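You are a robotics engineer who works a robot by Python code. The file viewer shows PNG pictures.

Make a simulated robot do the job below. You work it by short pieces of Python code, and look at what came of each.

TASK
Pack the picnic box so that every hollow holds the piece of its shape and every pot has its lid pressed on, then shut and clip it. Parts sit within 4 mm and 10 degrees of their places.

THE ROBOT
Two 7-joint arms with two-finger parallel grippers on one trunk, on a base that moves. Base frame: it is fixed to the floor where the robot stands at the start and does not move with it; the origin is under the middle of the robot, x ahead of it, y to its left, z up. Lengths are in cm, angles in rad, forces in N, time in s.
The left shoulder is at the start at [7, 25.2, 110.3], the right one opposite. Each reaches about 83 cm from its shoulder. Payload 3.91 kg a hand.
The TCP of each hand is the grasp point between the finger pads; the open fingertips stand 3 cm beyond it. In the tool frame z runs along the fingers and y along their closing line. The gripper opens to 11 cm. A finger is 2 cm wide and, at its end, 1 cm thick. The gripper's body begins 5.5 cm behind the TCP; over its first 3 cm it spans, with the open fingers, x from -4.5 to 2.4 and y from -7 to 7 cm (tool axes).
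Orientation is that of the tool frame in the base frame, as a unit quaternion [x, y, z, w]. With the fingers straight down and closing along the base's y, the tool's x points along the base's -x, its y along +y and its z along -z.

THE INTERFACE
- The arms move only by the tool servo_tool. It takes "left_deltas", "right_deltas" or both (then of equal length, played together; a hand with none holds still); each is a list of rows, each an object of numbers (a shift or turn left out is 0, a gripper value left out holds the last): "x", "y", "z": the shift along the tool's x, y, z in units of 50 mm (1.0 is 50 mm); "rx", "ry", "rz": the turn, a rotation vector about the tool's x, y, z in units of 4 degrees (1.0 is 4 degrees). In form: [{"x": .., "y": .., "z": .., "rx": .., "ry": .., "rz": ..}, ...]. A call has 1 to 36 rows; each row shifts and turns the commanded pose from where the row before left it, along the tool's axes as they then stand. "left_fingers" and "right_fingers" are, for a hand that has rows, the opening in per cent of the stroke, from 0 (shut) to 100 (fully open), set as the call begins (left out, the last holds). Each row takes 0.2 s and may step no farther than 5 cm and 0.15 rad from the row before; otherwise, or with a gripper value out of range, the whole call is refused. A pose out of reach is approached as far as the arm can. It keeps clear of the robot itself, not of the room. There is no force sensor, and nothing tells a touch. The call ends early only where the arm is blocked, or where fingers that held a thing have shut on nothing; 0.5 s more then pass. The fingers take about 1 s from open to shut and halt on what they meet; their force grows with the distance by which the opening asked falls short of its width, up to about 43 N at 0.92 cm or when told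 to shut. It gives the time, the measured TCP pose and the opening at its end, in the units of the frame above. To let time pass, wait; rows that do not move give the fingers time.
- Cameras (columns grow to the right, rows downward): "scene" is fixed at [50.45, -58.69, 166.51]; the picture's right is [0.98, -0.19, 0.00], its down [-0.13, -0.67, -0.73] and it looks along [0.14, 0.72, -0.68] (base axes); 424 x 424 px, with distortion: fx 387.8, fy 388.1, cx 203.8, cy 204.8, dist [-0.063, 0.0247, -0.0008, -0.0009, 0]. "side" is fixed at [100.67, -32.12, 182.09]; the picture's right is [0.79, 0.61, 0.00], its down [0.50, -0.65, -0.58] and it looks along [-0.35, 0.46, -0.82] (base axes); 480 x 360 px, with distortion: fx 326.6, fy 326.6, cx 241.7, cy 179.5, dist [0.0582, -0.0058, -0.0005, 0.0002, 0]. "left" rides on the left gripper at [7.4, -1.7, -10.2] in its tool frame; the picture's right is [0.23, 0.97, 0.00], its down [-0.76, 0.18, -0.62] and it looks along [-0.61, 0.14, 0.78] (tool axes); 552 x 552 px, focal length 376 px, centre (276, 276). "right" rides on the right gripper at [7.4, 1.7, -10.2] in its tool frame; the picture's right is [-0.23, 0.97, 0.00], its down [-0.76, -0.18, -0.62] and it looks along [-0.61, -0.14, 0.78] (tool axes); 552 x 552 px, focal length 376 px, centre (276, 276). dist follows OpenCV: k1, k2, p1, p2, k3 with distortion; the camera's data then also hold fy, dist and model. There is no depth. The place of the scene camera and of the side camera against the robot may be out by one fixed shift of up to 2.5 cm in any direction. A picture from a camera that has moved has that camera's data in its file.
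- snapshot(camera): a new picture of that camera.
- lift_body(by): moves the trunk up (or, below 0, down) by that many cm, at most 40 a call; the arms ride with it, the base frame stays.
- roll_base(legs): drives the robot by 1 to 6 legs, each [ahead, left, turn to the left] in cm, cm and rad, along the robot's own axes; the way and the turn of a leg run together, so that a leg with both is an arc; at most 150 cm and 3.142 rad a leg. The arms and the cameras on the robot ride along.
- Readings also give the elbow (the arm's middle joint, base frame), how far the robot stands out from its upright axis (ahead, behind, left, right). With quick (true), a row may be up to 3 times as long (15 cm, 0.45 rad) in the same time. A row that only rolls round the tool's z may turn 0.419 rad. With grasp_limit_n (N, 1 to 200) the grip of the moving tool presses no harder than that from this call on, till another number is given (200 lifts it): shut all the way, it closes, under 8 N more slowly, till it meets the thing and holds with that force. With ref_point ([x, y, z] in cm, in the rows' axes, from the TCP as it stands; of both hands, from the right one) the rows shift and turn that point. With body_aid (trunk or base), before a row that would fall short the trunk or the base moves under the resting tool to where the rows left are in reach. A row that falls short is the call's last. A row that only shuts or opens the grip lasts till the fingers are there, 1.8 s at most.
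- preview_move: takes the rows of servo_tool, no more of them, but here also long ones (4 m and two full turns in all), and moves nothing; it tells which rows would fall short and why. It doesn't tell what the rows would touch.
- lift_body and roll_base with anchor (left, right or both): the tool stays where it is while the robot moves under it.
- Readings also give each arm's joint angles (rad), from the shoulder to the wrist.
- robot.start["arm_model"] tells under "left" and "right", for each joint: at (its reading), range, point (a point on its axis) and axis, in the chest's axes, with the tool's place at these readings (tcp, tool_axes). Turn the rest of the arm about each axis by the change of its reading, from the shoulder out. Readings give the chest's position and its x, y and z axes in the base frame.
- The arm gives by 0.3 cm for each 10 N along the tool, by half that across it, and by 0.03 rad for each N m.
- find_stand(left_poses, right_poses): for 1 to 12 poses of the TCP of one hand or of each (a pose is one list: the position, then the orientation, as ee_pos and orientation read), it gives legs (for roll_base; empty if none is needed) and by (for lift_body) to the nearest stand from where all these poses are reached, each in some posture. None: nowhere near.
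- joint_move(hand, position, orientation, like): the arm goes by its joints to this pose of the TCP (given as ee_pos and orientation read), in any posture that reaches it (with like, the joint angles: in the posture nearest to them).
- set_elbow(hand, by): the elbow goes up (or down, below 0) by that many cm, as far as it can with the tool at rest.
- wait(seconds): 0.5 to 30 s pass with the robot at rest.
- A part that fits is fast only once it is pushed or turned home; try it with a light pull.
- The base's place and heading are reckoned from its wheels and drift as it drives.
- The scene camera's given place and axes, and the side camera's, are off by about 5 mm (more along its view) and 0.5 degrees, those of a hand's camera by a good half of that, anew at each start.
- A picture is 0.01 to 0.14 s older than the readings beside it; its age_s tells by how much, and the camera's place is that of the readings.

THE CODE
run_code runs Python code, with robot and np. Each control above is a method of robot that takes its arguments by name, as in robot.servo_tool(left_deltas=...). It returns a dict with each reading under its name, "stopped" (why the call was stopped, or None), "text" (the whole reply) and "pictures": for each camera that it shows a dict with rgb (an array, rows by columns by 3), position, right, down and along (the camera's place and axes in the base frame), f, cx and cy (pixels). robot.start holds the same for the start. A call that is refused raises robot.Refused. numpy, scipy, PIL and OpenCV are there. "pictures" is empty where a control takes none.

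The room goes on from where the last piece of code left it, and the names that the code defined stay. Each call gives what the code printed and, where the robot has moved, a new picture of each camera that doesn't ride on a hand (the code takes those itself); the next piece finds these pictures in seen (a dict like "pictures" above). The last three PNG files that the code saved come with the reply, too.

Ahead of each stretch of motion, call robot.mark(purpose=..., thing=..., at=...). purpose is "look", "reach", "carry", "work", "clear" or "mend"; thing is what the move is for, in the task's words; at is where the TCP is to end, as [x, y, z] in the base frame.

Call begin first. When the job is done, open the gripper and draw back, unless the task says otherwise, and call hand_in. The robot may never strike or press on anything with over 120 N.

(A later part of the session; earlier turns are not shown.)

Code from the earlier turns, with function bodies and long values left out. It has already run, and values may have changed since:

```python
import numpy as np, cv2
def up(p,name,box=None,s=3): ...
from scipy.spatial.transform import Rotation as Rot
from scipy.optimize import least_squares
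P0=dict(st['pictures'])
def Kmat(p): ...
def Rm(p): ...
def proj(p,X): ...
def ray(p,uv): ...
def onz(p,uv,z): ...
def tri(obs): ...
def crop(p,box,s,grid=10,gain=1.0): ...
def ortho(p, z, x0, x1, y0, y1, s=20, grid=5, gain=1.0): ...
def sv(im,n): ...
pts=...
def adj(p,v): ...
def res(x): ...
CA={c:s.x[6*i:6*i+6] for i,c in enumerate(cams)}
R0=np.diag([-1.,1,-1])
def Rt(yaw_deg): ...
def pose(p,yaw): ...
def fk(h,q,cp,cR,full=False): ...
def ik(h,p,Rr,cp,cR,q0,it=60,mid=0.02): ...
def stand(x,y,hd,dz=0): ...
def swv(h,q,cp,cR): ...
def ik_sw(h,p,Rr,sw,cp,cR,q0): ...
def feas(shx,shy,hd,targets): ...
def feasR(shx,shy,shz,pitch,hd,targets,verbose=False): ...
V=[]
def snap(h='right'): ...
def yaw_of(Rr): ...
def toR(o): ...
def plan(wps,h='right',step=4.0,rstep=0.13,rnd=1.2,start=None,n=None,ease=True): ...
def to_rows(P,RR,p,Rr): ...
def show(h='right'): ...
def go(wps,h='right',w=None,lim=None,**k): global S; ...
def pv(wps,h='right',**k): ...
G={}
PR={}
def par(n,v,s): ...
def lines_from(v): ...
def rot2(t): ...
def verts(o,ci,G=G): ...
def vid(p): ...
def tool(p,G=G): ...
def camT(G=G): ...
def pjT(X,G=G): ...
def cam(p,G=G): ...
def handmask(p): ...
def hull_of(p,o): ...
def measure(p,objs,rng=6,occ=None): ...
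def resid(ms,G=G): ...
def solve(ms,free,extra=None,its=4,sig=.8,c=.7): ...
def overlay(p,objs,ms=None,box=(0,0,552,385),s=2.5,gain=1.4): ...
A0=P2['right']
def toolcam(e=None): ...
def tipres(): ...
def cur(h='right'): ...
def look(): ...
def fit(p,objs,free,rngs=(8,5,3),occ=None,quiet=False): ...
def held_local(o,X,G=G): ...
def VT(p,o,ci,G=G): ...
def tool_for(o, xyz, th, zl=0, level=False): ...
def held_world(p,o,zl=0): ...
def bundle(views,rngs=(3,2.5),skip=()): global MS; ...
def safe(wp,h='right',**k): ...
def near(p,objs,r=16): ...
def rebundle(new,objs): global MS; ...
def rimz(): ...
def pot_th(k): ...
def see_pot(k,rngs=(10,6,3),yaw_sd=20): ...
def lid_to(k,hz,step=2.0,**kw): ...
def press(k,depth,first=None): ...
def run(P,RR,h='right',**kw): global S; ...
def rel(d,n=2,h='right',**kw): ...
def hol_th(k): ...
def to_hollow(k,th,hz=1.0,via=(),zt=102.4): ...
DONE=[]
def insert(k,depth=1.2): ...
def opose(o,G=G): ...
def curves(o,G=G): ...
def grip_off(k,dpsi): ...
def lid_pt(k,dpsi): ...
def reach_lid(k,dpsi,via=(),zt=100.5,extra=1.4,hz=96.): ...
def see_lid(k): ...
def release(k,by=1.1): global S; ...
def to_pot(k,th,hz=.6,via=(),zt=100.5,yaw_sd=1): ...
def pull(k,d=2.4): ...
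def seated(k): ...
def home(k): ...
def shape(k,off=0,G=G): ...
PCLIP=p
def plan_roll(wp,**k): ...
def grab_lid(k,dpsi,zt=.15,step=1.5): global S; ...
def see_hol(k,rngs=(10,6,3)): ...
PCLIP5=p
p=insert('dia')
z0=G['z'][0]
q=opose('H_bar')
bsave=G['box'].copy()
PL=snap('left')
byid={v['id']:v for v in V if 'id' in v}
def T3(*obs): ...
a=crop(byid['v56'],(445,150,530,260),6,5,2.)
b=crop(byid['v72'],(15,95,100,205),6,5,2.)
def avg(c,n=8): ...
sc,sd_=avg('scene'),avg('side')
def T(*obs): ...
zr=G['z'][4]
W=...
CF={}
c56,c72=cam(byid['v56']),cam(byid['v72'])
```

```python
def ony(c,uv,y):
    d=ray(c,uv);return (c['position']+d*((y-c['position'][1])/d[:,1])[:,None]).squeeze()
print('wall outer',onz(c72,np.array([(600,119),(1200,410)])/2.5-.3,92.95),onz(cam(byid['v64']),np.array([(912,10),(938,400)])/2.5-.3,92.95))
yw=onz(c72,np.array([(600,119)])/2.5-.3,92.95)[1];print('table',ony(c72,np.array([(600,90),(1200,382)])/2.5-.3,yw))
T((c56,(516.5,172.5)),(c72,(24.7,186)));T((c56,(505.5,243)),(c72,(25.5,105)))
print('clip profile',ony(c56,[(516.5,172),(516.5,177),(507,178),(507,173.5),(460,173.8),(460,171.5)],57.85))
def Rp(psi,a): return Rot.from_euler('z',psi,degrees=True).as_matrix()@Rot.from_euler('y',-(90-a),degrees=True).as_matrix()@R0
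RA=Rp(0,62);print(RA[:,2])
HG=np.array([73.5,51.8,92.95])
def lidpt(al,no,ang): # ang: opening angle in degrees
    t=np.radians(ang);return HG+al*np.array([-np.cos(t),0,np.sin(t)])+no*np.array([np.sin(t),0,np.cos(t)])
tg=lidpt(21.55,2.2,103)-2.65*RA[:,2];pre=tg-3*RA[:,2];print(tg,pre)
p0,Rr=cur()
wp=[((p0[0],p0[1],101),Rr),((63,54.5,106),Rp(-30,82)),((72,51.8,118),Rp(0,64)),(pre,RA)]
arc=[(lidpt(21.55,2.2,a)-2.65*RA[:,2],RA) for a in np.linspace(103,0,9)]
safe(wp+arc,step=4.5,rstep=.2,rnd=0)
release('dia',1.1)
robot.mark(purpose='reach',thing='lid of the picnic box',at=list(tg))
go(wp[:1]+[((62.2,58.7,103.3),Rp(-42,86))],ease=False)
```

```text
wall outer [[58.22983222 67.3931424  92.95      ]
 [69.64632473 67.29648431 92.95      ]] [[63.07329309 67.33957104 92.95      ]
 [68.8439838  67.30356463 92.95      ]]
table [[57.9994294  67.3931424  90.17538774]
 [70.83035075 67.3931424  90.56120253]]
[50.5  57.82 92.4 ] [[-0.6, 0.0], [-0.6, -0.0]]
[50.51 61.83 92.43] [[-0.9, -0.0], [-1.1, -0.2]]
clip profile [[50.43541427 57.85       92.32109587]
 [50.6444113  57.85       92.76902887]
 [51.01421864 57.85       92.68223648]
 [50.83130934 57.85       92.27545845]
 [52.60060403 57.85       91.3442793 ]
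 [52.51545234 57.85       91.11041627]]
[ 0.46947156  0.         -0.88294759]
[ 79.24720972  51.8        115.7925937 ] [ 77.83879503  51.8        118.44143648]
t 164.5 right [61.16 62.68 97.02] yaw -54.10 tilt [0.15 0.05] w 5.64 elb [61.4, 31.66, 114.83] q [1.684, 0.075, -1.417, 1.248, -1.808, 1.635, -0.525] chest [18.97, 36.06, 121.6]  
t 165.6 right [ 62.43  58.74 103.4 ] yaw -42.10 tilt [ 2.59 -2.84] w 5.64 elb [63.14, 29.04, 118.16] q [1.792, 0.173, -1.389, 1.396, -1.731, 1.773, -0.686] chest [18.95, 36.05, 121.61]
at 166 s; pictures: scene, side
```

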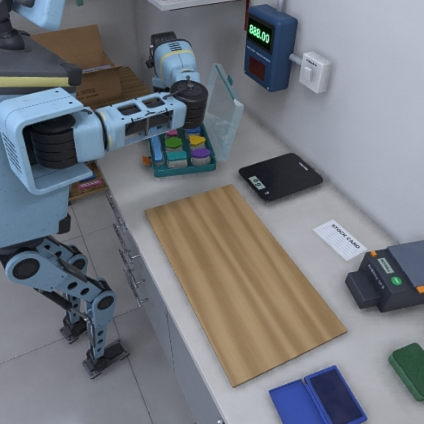

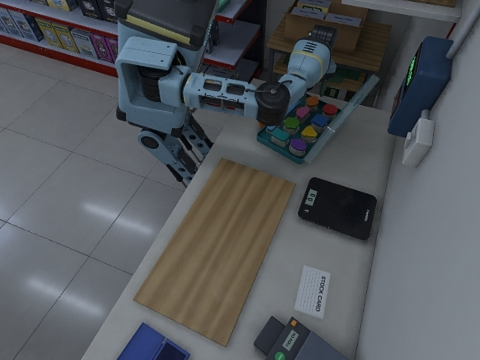

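```python
PF=look();PR['box']=(G['box'].copy(),np.array([.1,.1,.15]));m=fit(PF,DONE,[PF['id'],'box'],(6,4,3));sv(overlay(PF,DONE,None,gain=1.6),'b.png')
go([((63.5,54,107),Rp(-30,80)),((72,51.8,118),Rp(0,64)),(pre,RA)],w=7.0)
PT=look();c=cam(PT);im=crop(PT,(0,0,552,390),2.5,20,1.3)
def draw(im,c,X,s=2.5,o=(0,0),col=(255,0,0),closed=True): cv2.polylines(im,[np.round((proj(c,np.array(X))-o+.5)*s).astype(np.int32)],closed,col,1,cv2.LINE_AA)
def tabpoly(ang): return [lidpt(al,2.2,ang)+[0,y,0] for al,y in((20.2,-2.5),(21.9,-2.5),(21.9,2.5),(20.2,2.5))]
draw(im,c,tabpoly(103));sv(im,'a.png')
```

```text
{'n': 300, 'med': 0.23, 'inl': 0.84} {'v74': ([0.014, -0.026, -0.023, -0.001, 0.003, 0.0], [0.05, 0.05, 0.02, 0.0, 0.0, 0.0]), 'box': ([65.012, 51.891, -0.202], [0.05, 0.05, 0.1])}
t 167.8 right [ 77.7   51.9  118.48] yaw 0.17 tilt [26.91 -0.17] w 7.02 elb [64.4, 21.81, 130.44] q [2.178, 0.386, -1.6, 1.375, -1.808, 1.67, -1.677] chest [18.95, 35.93, 121.7]
at 168 s; pictures: scene, side, b.png, a.png
```

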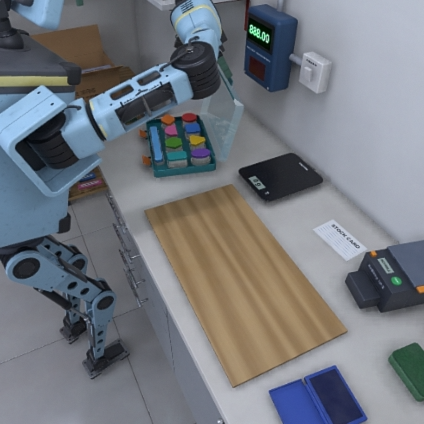

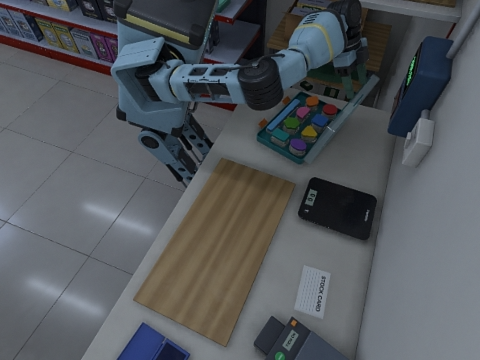

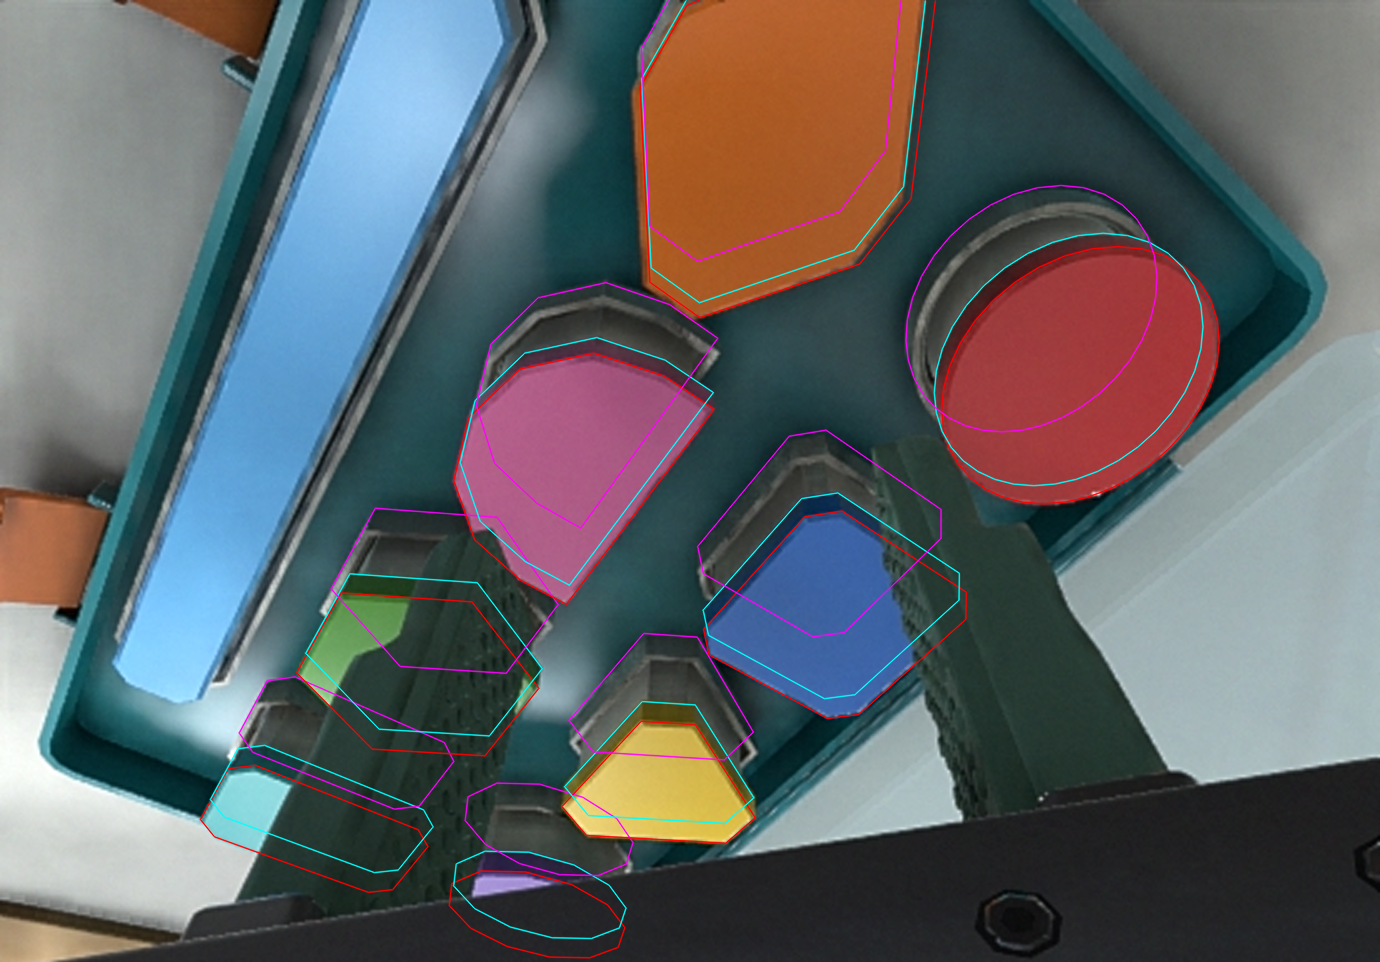

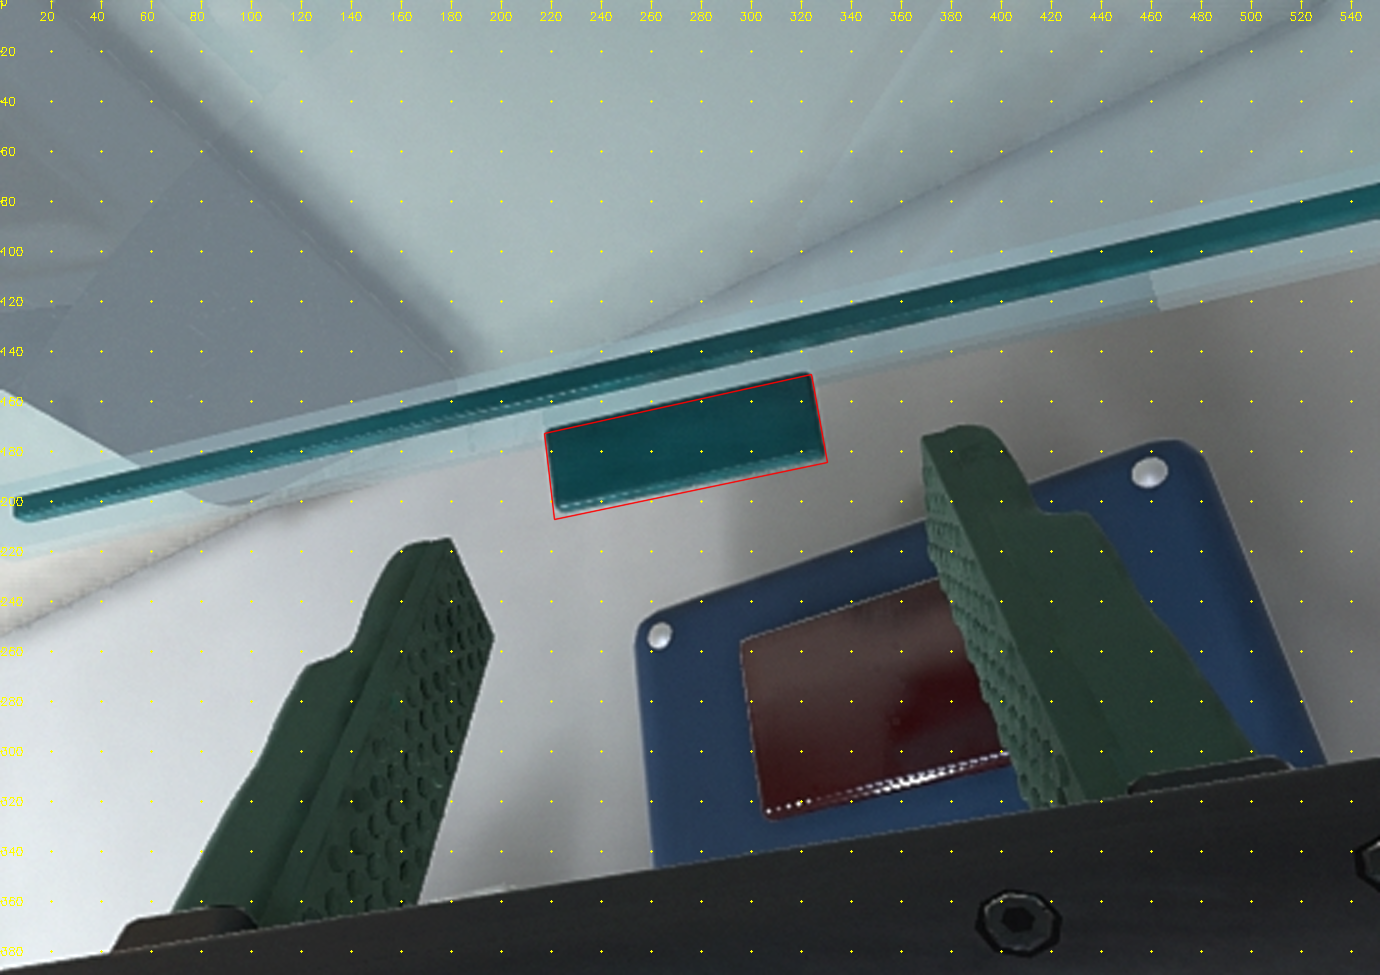

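```python
def tabtcp(ang): return lidpt(21.35+.17*np.clip((40-ang)/40,0,1),2.2,ang)-2.6*RA[:,2]
go([(tabtcp(103),RA)],step=1.8)
S=robot.servo_tool(right_deltas=[{}],right_fingers=0,grasp_limit_n=15);show()
p=look();im=crop(p,(150,120,400,300),3,0,1.4);draw(im,cam(p),tabpoly(103),3,(150,120));im1=im
assert abs(S['right_grip_width']-4.9)<.35
robot.mark(purpose='work',thing='lid of the picnic box',at=list(tabtcp(0)))
an=[101,97,91,84,77,70,63,56,50,46,44];run([tabtcp(a) for a in an],[RA]*len(an))
p=look();im=crop(p,(150,120,400,300),3,0,1.4);draw(im,cam(p),tabpoly(44),3,(150,120));sv(np.hstack([im1,im]),'a.png')
```

```text
t 168.8 right [ 79.18  51.73 115.49] yaw 0.06 tilt [27.11  0.22] w 7.02 elb [64.94, 21.62, 128.65] q [2.131, 0.405, -1.621, 1.375, -1.848, 1.611, -1.677] chest [18.96, 35.94, 121.7]  
t 170.5 right [ 79.22  51.75 115.48] yaw -0.06 tilt [27.11  0.19] w 4.97 elb [64.94, 21.62, 128.65] q [2.131, 0.403, -1.621, 1.372, -1.848, 1.611, -1.677] chest [18.97, 35.93, 121.7]  
t 173.1 right [ 58.42  51.77 111.62] yaw -0.11 tilt [27.01 -0.03] w 4.97 elb [63.95, 24.52, 130.66] q [2.197, 0.3, -1.658, 1.953, -1.703, 1.737, -1.004] chest [19.08, 35.95, 121.49]
at 173 s; pictures: scene, side, a.png
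```

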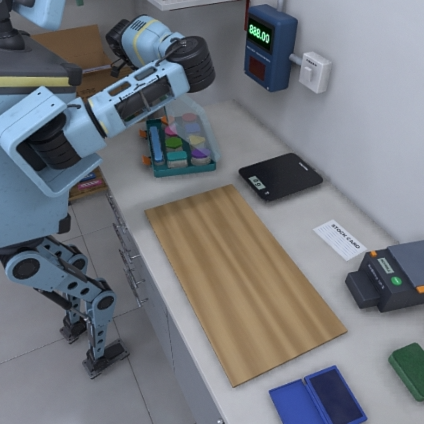

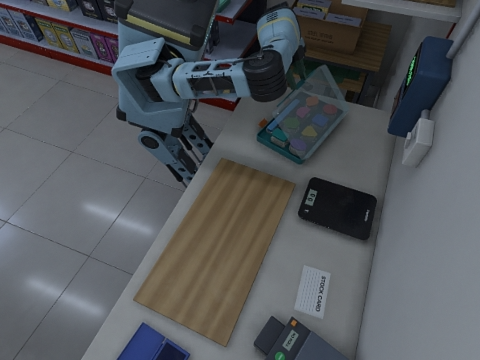

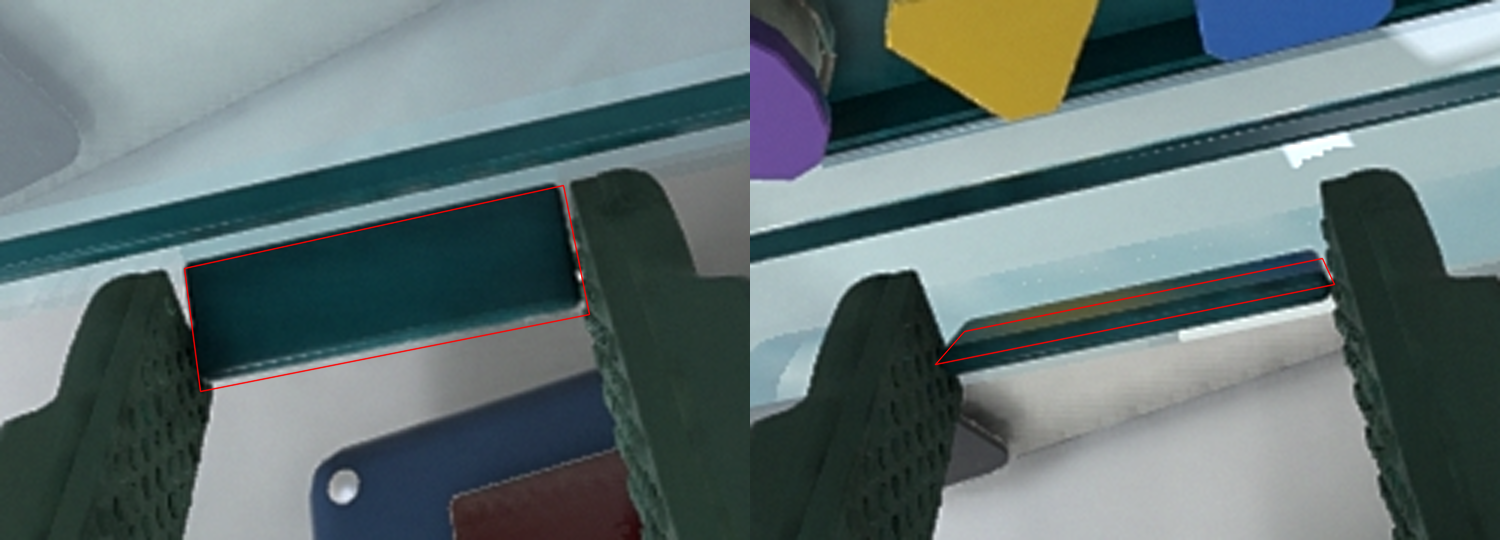

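```python
an=[42,37,31,25,19,13,8,4,1.5,.2];run([tabtcp(a) for a in an],[RA]*len(an))
p=look();im=crop(p,(0,0,552,390),2.5,0,1.7);draw(im,cam(p),tabpoly(0))
for y0 in(41.9,57.85):draw(im,cam(p),[(50.47,y0,92.35),(50.47,y0+4,92.35),(52.55,y0+4,91.2),(52.55,y0,91.2)])
sv(im,'a.png');PCL=p
```

```text
t 175.4 right [50.79 51.93 97.54] yaw -0.25 tilt [27.01 -0.17] w 4.97 elb [62.73, 30.76, 122.88] q [1.972, 0.113, -1.855, 2.049, -1.927, 1.676, -0.656] chest [18.99, 35.89, 121.64]
at 175 s; pictures: scene, side, a.png
```

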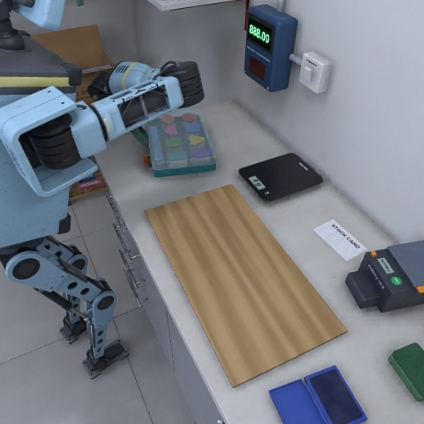

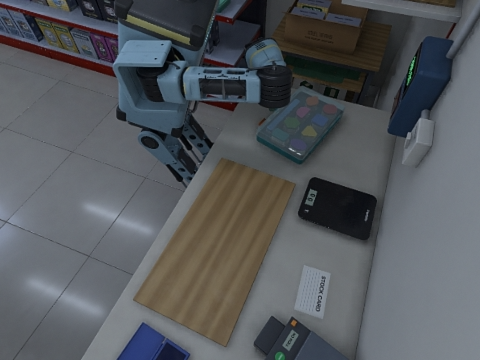

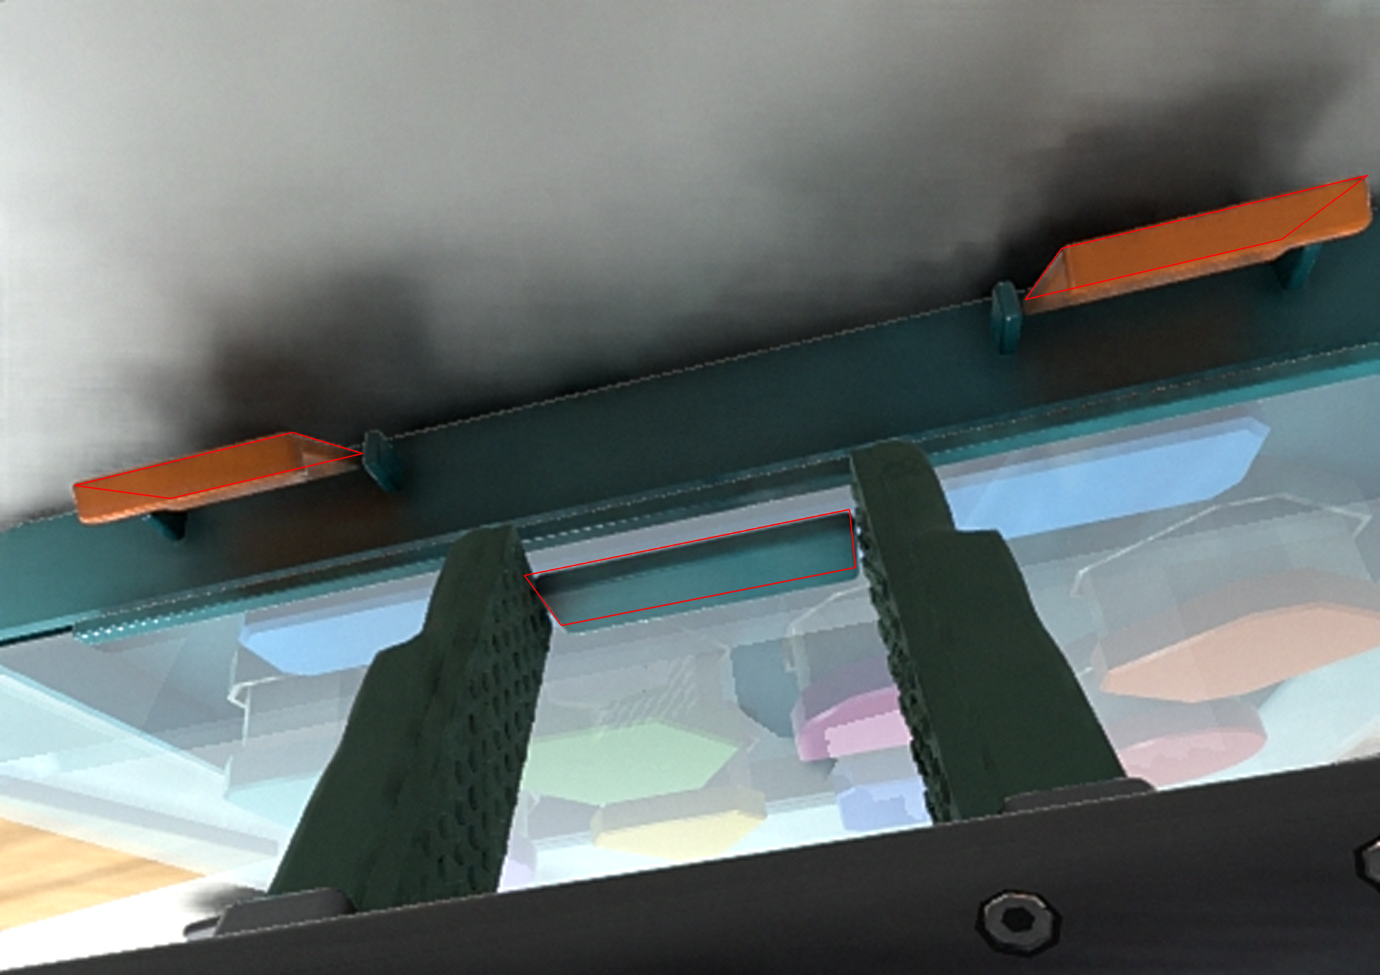

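```python
def onx(c,uv,x):
    d=ray(c,uv);return (c['position']+d*((x-c['position'][0])/d[:,0])[:,None]).squeeze()
c=cam(PCL);print('table',onx(c,np.array([(700,364),(900,317),(450,422)])/2.5-.3,53.33))
sv(crop(PCL,(0,170,170,300),8,10,2.),'a.png')
RC=Rp(0,55);corner=3*RC[:,2]-RC[:,0];print(corner)
def ct(x,y,z): return np.array([x,y,z])-corner
def flip(y): return [(ct(49.9,y,91.95),RC),(ct(50.8,y,91.95),RC),(ct(51.6,y,92.85),RC),(ct(52.2,y,93.3),RC),(ct(52.85,y,93.35),RC)]
lw=[((40,66,108),Rp(8,64)),(ct(48.6,59.85,93.5),RC)]
p0,Rr=cur();rw=[(p0-2.2*RA[:,2],RA),((56,51.8,101.5),Rp(0,76)),((62,51.8,101),Rp(0,90)),((62,51.8,99.4),Rp(0,90))]
lr=plan(lw,'left');rr=plan(rw,n=len(lr),step=2);print(len(lr))
rest=plan(flip(59.85)[::2]+[(ct(49.3,59.85,93.5),RC),(ct(49.3,43.9,92.5),RC)]+flip(43.9)[::2],'left',start=lw[-1],rnd=0,step=3)
print(robot.preview_move(left_deltas=lr+rest,right_deltas=rr+[{}]*len(rest))['text'])
```

```text
table [[53.33       52.27054693 90.25064572]
 [53.33       55.97934344 90.24944448]
 [53.33       47.27852789 90.23383532]]
[ 2.53988135  0.         -1.8838797 ]
13
left hand would fall short: row 9, 18, 19, 20, 21, 22, 23 (row 9: joint 4 at its end (1 is at the shoulder); short by 3.8 cm and 0.07 rad; no clear posture reaches the last pose from here; it does with the base 7.1 cm ahead and -7.1 to the left; it does with the tool turned by [0.157, -0.192, 0.105] rad about the base axes; with body_aid the robot looks for a place from which the rows are in reach)
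at 175 s; pictures: scene, side, a.png
```

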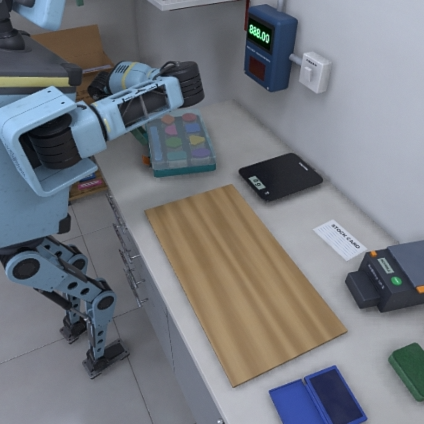

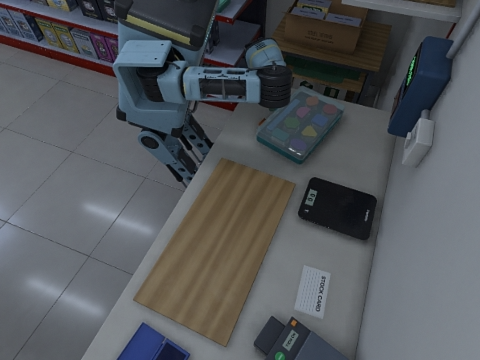

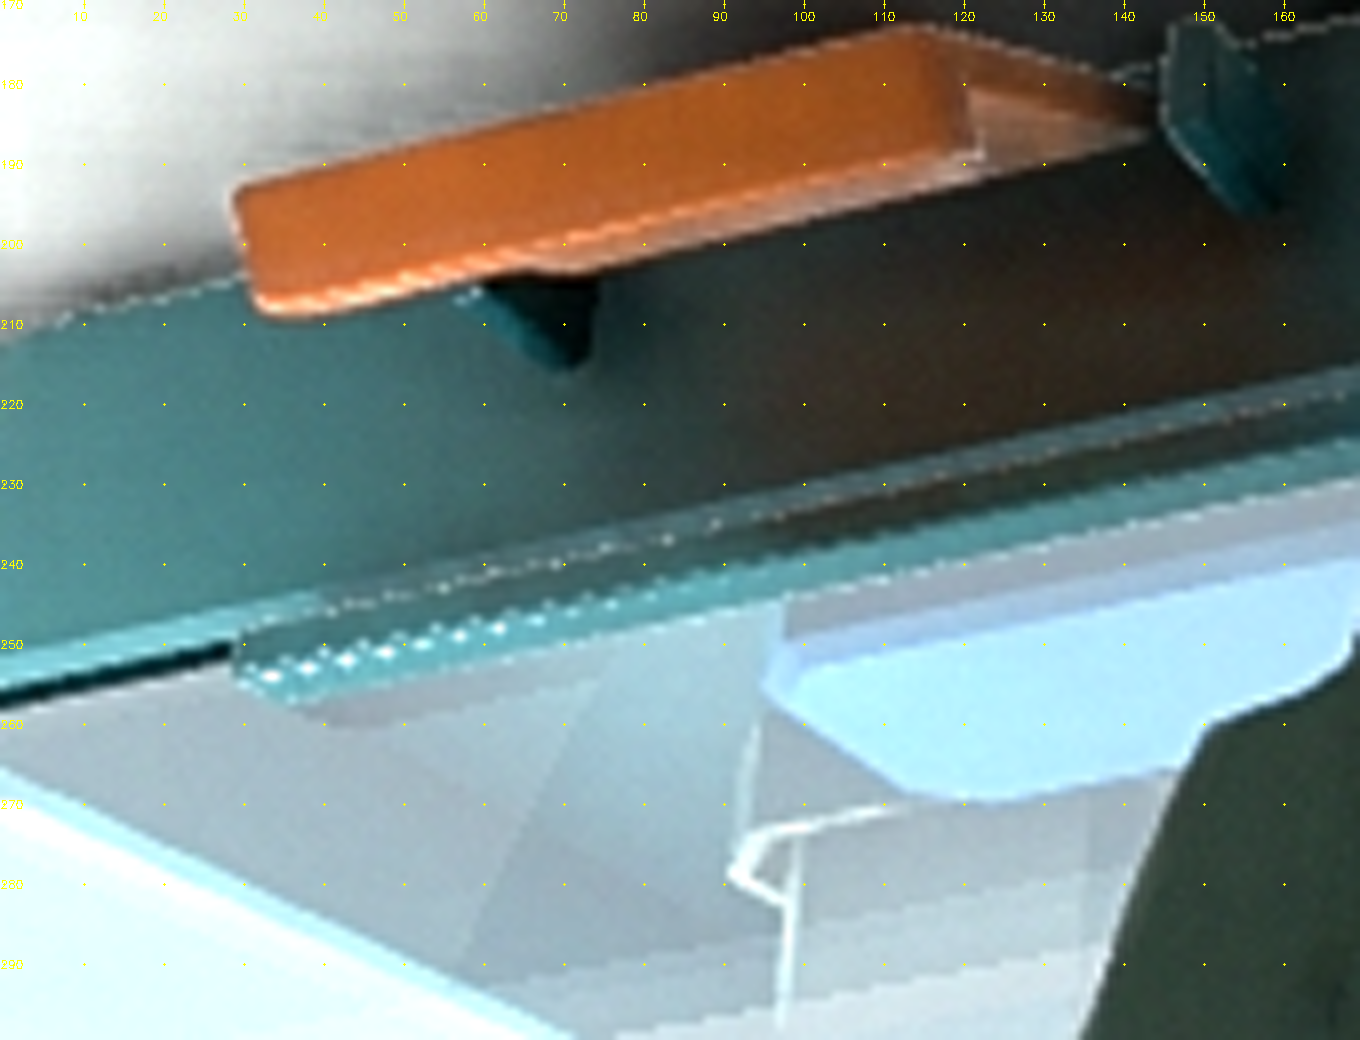

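```python
print(S['text'][:2500])
a=robot.snapshot(camera='scene'); b=robot.snapshot(camera='side')
from PIL import Image
Image.fromarray(a['pictures']['scene']['rgb']).resize((848,848)).save('a.png')
Image.fromarray(b['pictures']['side']['rgb']).resize((960,720)).save('b.png')
c=robot.snapshot(camera='left')
Image.fromarray(c['pictures']['left']['rgb']).save('c.png')
```

```text
time: 175.4
left_ee_pos: [34.75, 80.39, 133.77]
left_orientation: [-0.259, 0.966, 0.0, 0.002]
left_grip_width: 11.02
left_joint angles: [0.117, 2.428, 0.654, 1.7, 2.452, -1.705, 0.578]
left_elbow: [4.23, 80.06, 146.28]
right_ee_pos: [50.79, 51.93, 97.54]
right_orientation: [0.002, 0.97, -0.001, 0.243]
right_grip_width: 4.97
right_joint angles: [1.972, 0.113, -1.855, 2.049, -1.927, 1.676, -0.656]
right_elbow: [62.73, 30.76, 122.88]
right joints allow a turn about the tool's z of: [3.84, -2.443]
trunk travel left (down, up): [-46.6, 4.9]
robot x, y, heading: [17.19, 34.62, 0.521]
stands out: [43.7, 28.0, 53.7, 33.3]
chest position: [18.99, 35.89, 121.64]
chest axes: [[0.8235, 0.4744, -0.3112], [-0.499, 0.8666, 0.0005], [0.2699, 0.1549, 0.9504]]
at 175 s; pictures: a.png, b.png, c.png
```

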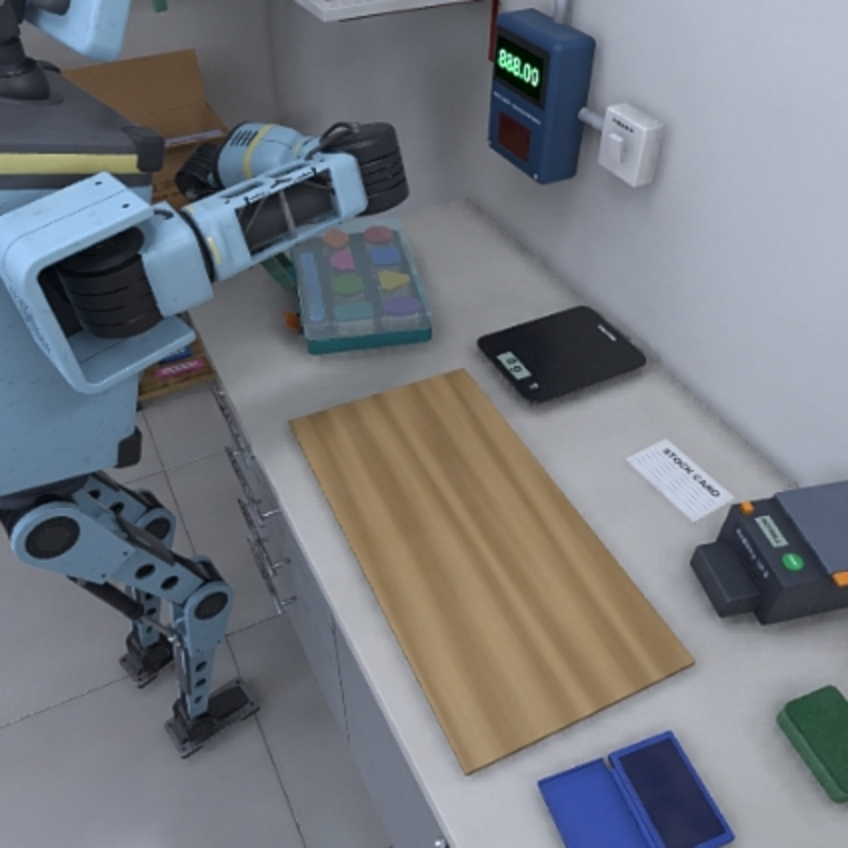

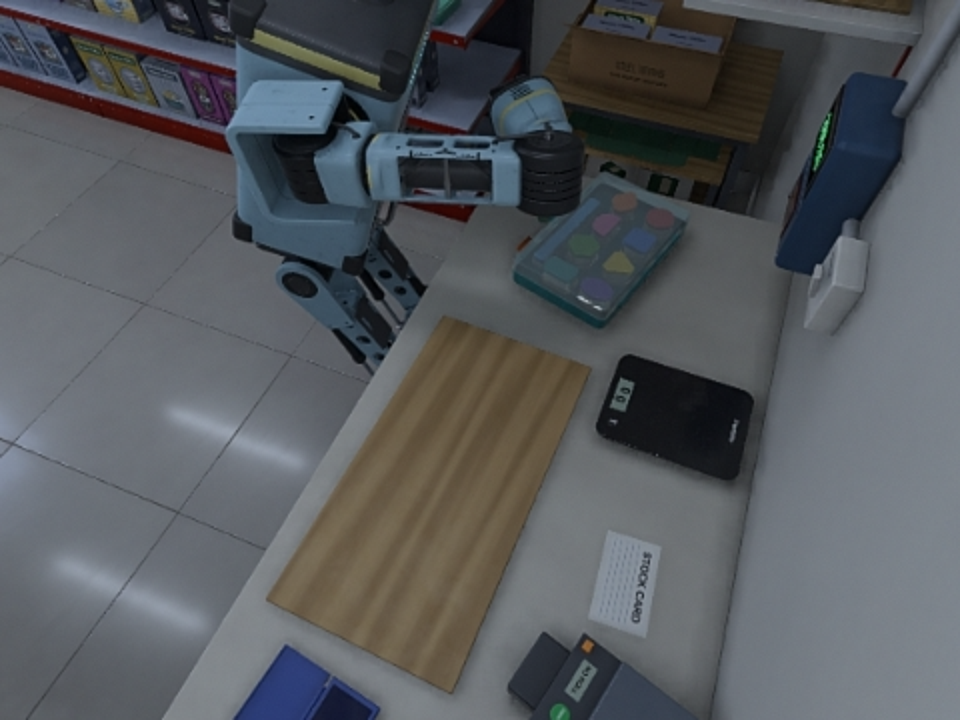

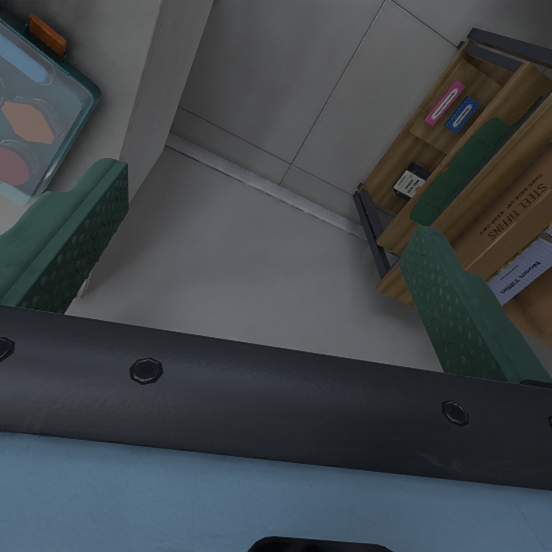

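```python
print(corner, robot.start['arm_model']['left'].keys() if isinstance(robot.start['arm_model']['left'],dict) else '')
pR,RR0=cur('right'); pL,RL0=cur('left')
wr=[(ct(49.0,51.9,95.6),RC),(ct(48.8,45,93),RC)]+flip(43.9)+[(ct(49.3,45,94),RC),(ct(48.8,58.5,93),RC)]+flip(59.85)
rr=plan(wr,'right',n=34,rnd=0.2)
print('R:',robot.preview_move(right_deltas=rr)['text'])
for psi,a,xy in [(-45,65,(64,55)),(-60,65,(64,55)),(-90,65,(65,55)),(-45,80,(64,54)),(-70,75,(64,54)),(-60,90,(64,54)),(-90,90,(64,54))]:
    RL=Rp(psi,a); tip=np.array([*xy,95.7]); T=tip-3*RL[:,2]
    wl=[(np.array([52,70,116.]),Rp((30+psi)/2,(90+a)/2)),(T+[-1,2,6],RL),(T,RL)]
    print(psi,a,xy,robot.preview_move(left_deltas=plan(wl,'left'))['text'])
p=look(); sv(crop(p,(0,0,552,552),2,grid=0,gain=1.3),'a.png')
```

```text
[ 2.53988135  0.         -1.8838797 ] dict_keys(['at', 'range', 'point', 'axis', 'slides', 'tcp', 'tool_axes'])
R: every row is in reach
-45 65 (64, 55) left hand would fall short: row 9, 10, 11, 12, 13, 14 (row 9: joint 2 at its end (1 is at the shoulder); short by 0.4 cm and 0.017 rad; another posture of the arm reaches the last pose; with body_aid the robot looks for a place from which the rows are in reach)
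-60 65 (64, 55) left hand would fall short: row 10, 11, 12, 13, 14, 15 (row 10: joint 2 at its end (1 is at the shoulder); short by 2.4 cm and 0.105 rad; another posture of the arm reaches the last pose; with body_aid the robot looks for a place from which the rows are in reach)
-90 65 (65, 55) left hand would fall short: row 12, 13, 14, 15, 16, 17, 18, 19, 20 (row 12: joint 2 at its end (1 is at the shoulder); short by 1.9 cm and 0.087 rad; another posture of the arm reaches the last pose; with body_aid the robot looks for a place from which the rows are in reach)
-45 80 (64, 54) left hand would fall short: row 8, 9, 10, 11, 12, 13, 14, 15 (row 8: joint 2 at its end (1 is at the shoulder); short by 2.0 cm and 0.052 rad; another posture of the arm reaches the last pose; with body_aid the robot looks for a place from which the rows are in reach)
-70 75 (64, 54) left hand would fall short: row 9, 10, 11, 12, 13, 14, 15, 16 (row 9: joint 2 at its end (1 is at the shoulder); short by 2.1 cm and 0.087 rad; another posture of the arm reaches the last pose; with body_aid the robot looks for a place from which the rows are in reach)
-60 90 (64, 54) left hand would fall short: row 8, 9, 10, 11, 12, 13, 14, 15, 16 (row 8: joint 2 at its end (1 is at the shoulder); short by 3.7 cm and 0.122 rad; another posture of the arm reaches the last pose; with body_aid the robot looks for a place from which the rows are in reach)
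-90 90 (64, 54) left hand would fall short: row 9, 10, 11, 12, 13, 14, 15, 16, 17, 18, 19 (row 9: joint 2 at its end (1 is at the shoulder); short by 3.1 cm and 0.14 rad; another posture of the arm reaches the last pose; with body_aid the robot looks for a place from which the rows are in reach)
at 175 s; pictures: scene, side, a.png
```

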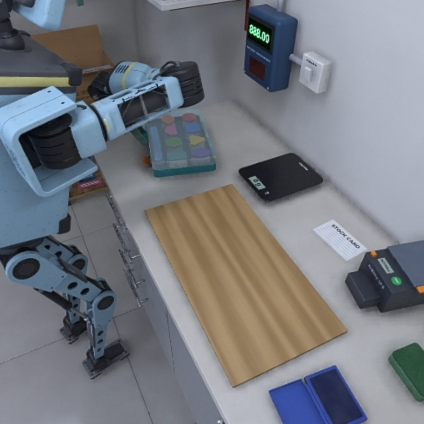

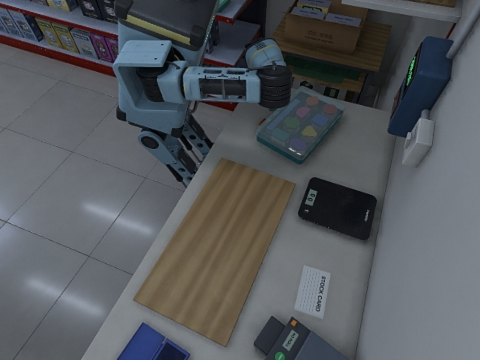

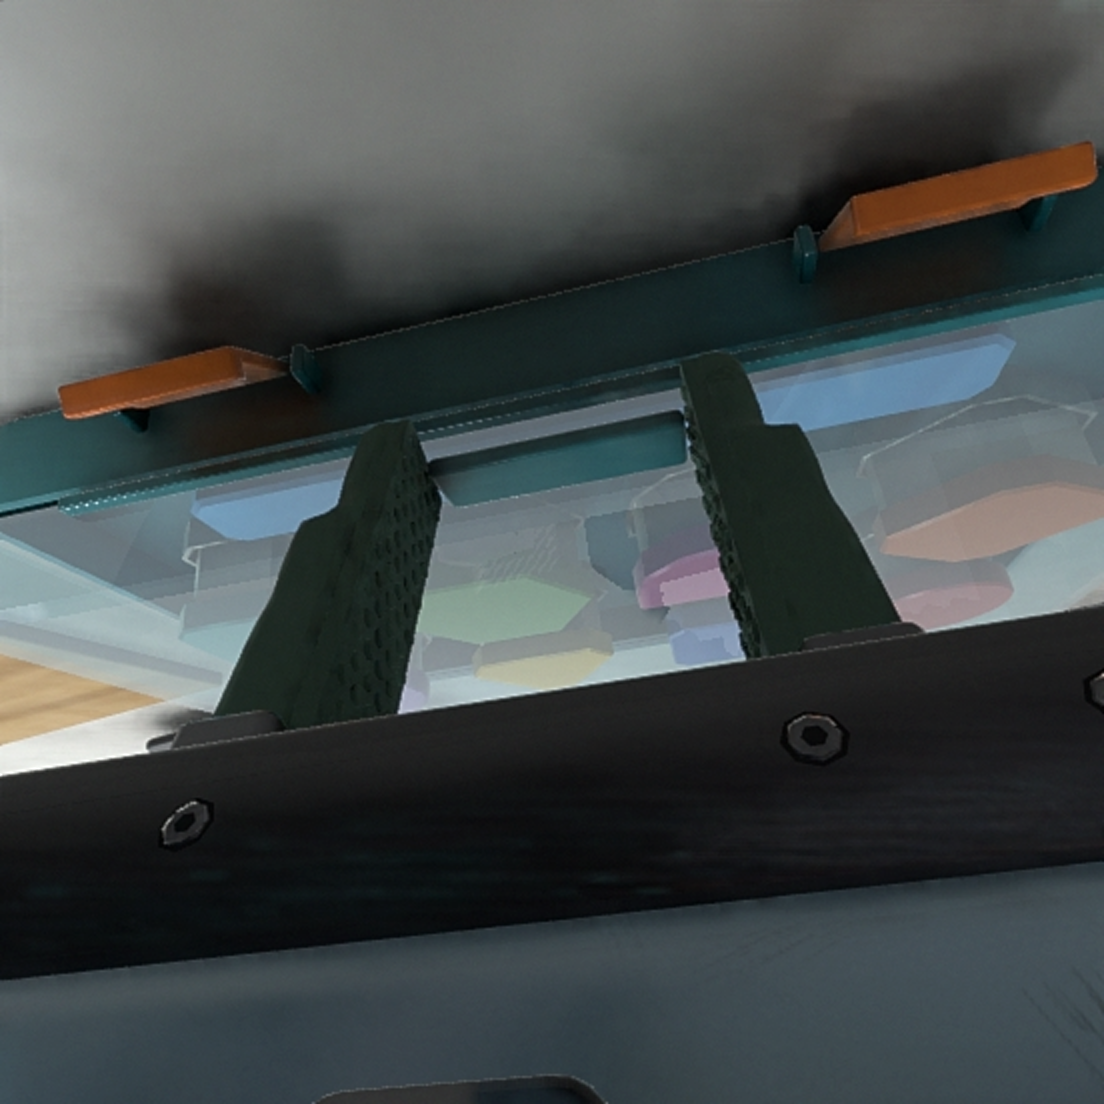

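```python
AM=robot.start['arm_model']
for h in ['left','right']:
    print(h); 
    for k,v in AM[h].items(): print(' ',k,v)
def FK(q,h,S_=None):
    S_=S_ or S
    m=AM[h];T=np.eye(4);pts=[]
    for i in range(7):
        a=np.array(m['axis'][i],float);a/=np.linalg.norm(a);p=np.array(m['point'][i],float)
        pts.append((T@np.r_[p,1])[:3])
        Rr=Rot.from_rotvec(a*(q[i]-m['at'][i])).as_matrix();A=np.eye(4);A[:3,:3]=Rr;A[:3,3]=p-Rr@p;T=T@A
    tcp=(T@np.r_[m['tcp'],1])[:3];Rr=T[:3,:3]@np.array(m['tool_axes']).T
    C=np.array(S_['chest axes']).T;c=np.array(S_['chest position'])
    return c+C@tcp,C@Rr,c+np.array(pts)@C.T
for h in ['left','right']:
    t,Rr,pts=FK(S[h+'_joint angles'],h);print(h,t.round(1),S[h+'_ee_pos'],Rot.from_matrix(Rr).as_quat().round(3));print(pts.round(1))
```

```text
left
  at [0.29042, 2.30733, 0.82955, 1.77291, 2.40367, -1.81497, 0.71384]
  range [[-1.15192, 2.96706], [-0.40143, 2.56563], [-2.56563, 2.56563], [0.03491, 2.51327], [-2.86234, 2.86234], [-2.00713, 2.00713], [-3.00197, 3.00197]]
  point [[2.0, 18.2, 0.0], [2.0, 25.2, 0.0], [0.08, 32.6, 6.43], [-2.93, 48.37, 23.57], [1.9, 44.01, 31.53], [12.74, 30.76, 43.5], [15.46, 30.76, 38.72]]
  axis [[0.0, -1.0, 0.0], [0.9581, 0.0, 0.2864], [0.1924, -0.7408, -0.6436], [0.85, 0.4535, -0.2679], [-0.519, 0.6342, -0.5731], [-0.5683, -0.7568, -0.3228], [-0.4941, 0.0002, 0.8694]]
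  slides [False, False, False, False, False, False, False]
  tcp [22.13, 30.76, 26.98]
  tool_axes [[-0.8694, -0.0015, -0.4941], [-0.0012, 1.0, -0.0009], [0.4941, -0.0002, -0.8694]]
right
  at [2.66285, 0.21241, -1.20114, 1.54147, -0.95906, 2.00992, -1.56242]
  range [[-1.15192, 2.96706], [-0.40143, 2.56563], [-2.56563, 2.56563], [0.03491, 2.51327], [-2.86234, 2.86234], [-2.00713, 2.00713], [-3.00197, 3.00197]]
  point [[2.0, -18.2, 0.0], [2.0, -25.2, 0.0], [6.5, -27.3, 8.66], [16.3, -29.48, 29.9], [15.54, -21.29, 36.07], [11.0, -2.39, 43.72], [13.72, -2.39, 38.93]]
  axis [[0.0, -1.0, 0.0], [0.8876, 0.0, -0.4607], [0.4503, -0.2107, 0.8676], [-0.8627, -0.3532, 0.362], [-0.2169, 0.905, 0.3661], [-0.8695, -0.0086, -0.4939], [0.494, 0.0003, -0.8695]]
  slides [False, False, False, False, False, False, False]
  tcp [20.39, -2.38, 27.19]
  tool_axes [[-0.8695, -0.0001, -0.494], [-0.0002, 1.0, 0.0002], [0.494, 0.0003, -0.8695]]
left [ 34.6  80.4 133.9] [34.75, 80.39, 133.77] [-0.259  0.966  0.     0.001]
[[ 11.6  52.6 121. ]
 [  8.1  58.7 121. ]
 [  6.1  65.1 128.4]
 [  4.4  80.1 146.4]
 [ 14.   81.5 150. ]
 [ 34.6  80.4 152.9]
 [ 34.6  80.4 147.4]]
right [50.6 51.9 97.5] [50.79, 51.93, 97.54] [ 0.002  0.97  -0.     0.243]
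[[ 29.7  21.1 121. ]
 [ 33.2  15.  121. ]
 [ 42.3  19.  121.8]
 [ 62.6  30.9 123. ]
 [ 57.2  39.2 120.1]
 [ 41.7  51.9 114.3]
 [ 44.3  51.9 109.4]]
at 175 s; pictures: none, as the robot has not moved
```

```python
def ctR(Rr,x,y,z): return np.array([x,y,z])-(3*Rr[:,2]-1*Rr[:,0])
def flipR(Rr,y,dx=0): return [(ctR(Rr,x+dx,y,z),Rr) for x,z in [(49.9,91.95),(50.8,91.95),(51.6,92.85),(52.2,93.3),(52.85,93.35)]]
for (p1,a1),(p2,a2) in [((0,50),(0,45)),((0,50),(-10,48)),((-10,50),(-20,50)),((0,50),(-15,45)),((0,45),(0,40)),((0,50),(-10,42))]:
    R1=Rp(p1,a1);R2=Rp(p2,a2)
    wl=[(np.array([44,68,112.]),Rp(12,68)),(ctR(R1,48.8,59.85,93.5),R1),flipR(R1,59.85)[1],flipR(R1,59.85)[-1],(ctR(R1,49.3,58,93.6),R1),(ctR(R2,48.8,44.3,92.5),R2),flipR(R2,44.3)[1],flipR(R2,44.3)[-1]]
    rows=plan(wl,'left',n=36,rnd=0.1)
    print((p1,a1),(p2,a2),robot.preview_move(left_deltas=rows)['text'])
    
from scipy.optimize import least_squares
def IK(T,Rr,q0,h,wq=0.05):
    rg=np.array(AM[h]['range'])
    def f(q):
        t,R_,_=FK(q,h); return np.r_[t-T,20*Rot.from_matrix(R_@Rr.T).as_rotvec(),wq*(q-q0)]
    r=least_squares(f,np.clip(q0,rg[:,0]+.051,rg[:,1]-.051),bounds=(rg[:,0]+.05,rg[:,1]-.05));return r.x,np.linalg.norm(r.fun[:6])
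for psi,a,xy in [(-45,65,(64,55)),(-30,50,(63,58)),(-45,45,(63,58)),(-45,40,(63,56)),(-60,45,(64,56))]:
    RL=Rp(psi,a); T=np.array([*xy,95.7])-3*RL[:,2]
    for q0 in [S['left_joint angles'],[1.8,.2,1.5,1.2,1.5,-1.2,0],[1.8,.2,-1.5,1.2,1.5,-1.2,0]]:
        q,e=IK(T,RL,np.array(q0,float),'left');print(psi,a,xy,q.round(2),round(e,2),FK(q,'left')[2][[3,5]].round(0).tolist())
```

```text
(0, 50) (0, 45) left hand would fall short: row 23, 24, 26, 27, 28, 29, 30, 31, 32, 33, 34, 35 (row 23: joint 1, 2 at its end (1 is at the shoulder); short by 1.5 cm and 0.017 rad; another posture of the arm reaches the last pose; with body_aid the robot looks for a place from which the rows are in reach)
(0, 50) (-10, 48) left hand would fall short: row 23, 24, 26, 27, 28, 29, 30, 31, 32, 33, 34 (row 23: joint 1, 2 at its end (1 is at the shoulder); short by 1.1 cm and 0.017 rad; no clear posture reaches the last pose from here; it does with the base 7.1 cm ahead and 7.1 to the left; it does with the tool turned by [0.192, -0.035, 0.175] rad about the base axes; with body_aid the robot looks for a place from which the rows are in reach)
(-10, 50) (-20, 50) left hand would fall short: row 28, 29, 30, 31, 32, 33, 34 (row 28: joint 1, 2 at its end (1 is at the shoulder); short by 2.2 cm and 0.017 rad; no clear posture reaches the last pose from here; it does with the base 10.0 cm ahead and 0.0 to the left; it does with the tool turned by [0.192, -0.07, 0.175] rad about the base axes; with body_aid the robot looks for a place from which the rows are in reach)
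(0, 50) (-15, 45) left hand would fall short: row 23, 24, 26, 28, 29, 30, 31, 32, 33, 34 (row 23: joint 1, 2 at its end (1 is at the shoulder); short by 1.1 cm and 0.017 rad; no clear posture reaches the last pose from here; it does with the base 10.0 cm ahead and 0.0 to the left; it does with the tool turned by [0.175, -0.052, 0.192] rad about the base axes; with body_aid the robot looks for a place from which the rows are in reach)
(0, 45) (0, 40) left hand would fall short: row 23, 24, 26, 27, 28, 29, 30, 31, 32, 33, 34, 35 (row 23: joint 1, 2 at its end (1 is at the shoulder); short by 1.9 cm and 0.017 rad; another posture of the arm reaches the last pose; with body_aid the robot looks for a place from which the rows are in reach)
(0, 50) (-10, 42) left hand would fall short: row 23, 24, 26, 27, 28, 29, 30, 31, 32, 33, 34 (row 23: joint 1, 2 at its end (1 is at the shoulder); short by 1.1 cm and 0.017 rad; another posture of the arm reaches the last pose; with body_aid the robot looks for a place from which the rows are in reach)
-45 65 (64, 55) [-1.1   2.52  1.22  1.95  1.54 -0.6   0.03] 10.39 [[24.0, 88.0, 124.0], [47.0, 69.0, 116.0]]
-45 65 (64, 55) [ 1.12 -0.05 -0.65  1.56  0.73 -1.8  -0.38] 0.0 [[32.0, 68.0, 100.0], [57.0, 62.0, 116.0]]
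-45 65 (64, 55) [ 1.74  0.28 -1.53  1.56  1.44 -1.13 -0.04] 0.0 [[33.0, 80.0, 116.0], [57.0, 62.0, 116.0]]
-30 50 (63, 58) [-1.1   2.52  1.14  1.97  1.17 -0.45  0.54] 5.54 [[24.0, 88.0, 124.0], [46.0, 69.0, 113.0]]
-30 50 (63, 58) [ 0.9   0.04 -0.53  1.82  0.62 -1.61 -0.25] 0.0 [[26.0, 69.0, 95.0], [51.0, 65.0, 113.0]]
-30 50 (63, 58) [ 1.58  0.49 -1.45  1.82  1.1  -0.94  0.33] 0.0 [[27.0, 85.0, 112.0], [51.0, 65.0, 113.0]]
-45 45 (63, 58) [-1.1   2.52  1.1   1.89  1.65 -0.32 -0.13] 4.89 [[24.0, 88.0, 124.0], [47.0, 72.0, 112.0]]
-45 45 (63, 58) [ 0.9   0.04 -0.43  1.73  0.83 -1.59 -0.57] 0.0 [[26.0, 69.0, 95.0], [52.0, 69.0, 111.0]]
-45 45 (63, 58) [ 1.56  0.53 -1.44  1.73  1.42 -0.8  -0.18] 0.0 [[26.0, 85.0, 112.0], [52.0, 69.0, 111.0]]
-45 40 (63, 56) [-1.1   2.52  1.07  1.93  1.54 -0.22 -0.02] 5.43 [[24.0, 88.0, 124.0], [46.0, 71.0, 111.0]]
-45 40 (63, 56) [ 0.84  0.02 -0.43  1.76  0.84 -1.52 -0.59] 0.0 [[25.0, 68.0, 94.0], [51.0, 68.0, 110.0]]
-45 40 (63, 56) [ 1.52  0.53 -1.43  1.76  1.37 -0.71 -0.15] 0.0 [[25.0, 85.0, 110.0], [51.0, 68.0, 110.0]]
-60 45 (64, 56) [-1.1   2.52  1.12  1.84  2.11 -0.37 -0.74] 7.54 [[24.0, 88.0, 124.0], [48.0, 73.0, 113.0]]
-60 45 (64, 56) [ 0.99 -0.04 -0.41  1.53  0.94 -1.68 -0.83] 0.0 [[29.0, 68.0, 97.0], [56.0, 69.0, 111.0]]
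-60 45 (64, 56) [ 1.52  0.42 -1.33  1.53  1.66 -0.96 -0.63] 0.0 [[28.0, 83.0, 110.0], [56.0, 69.0, 111.0]]
at 175 s; pictures: scene, side
```

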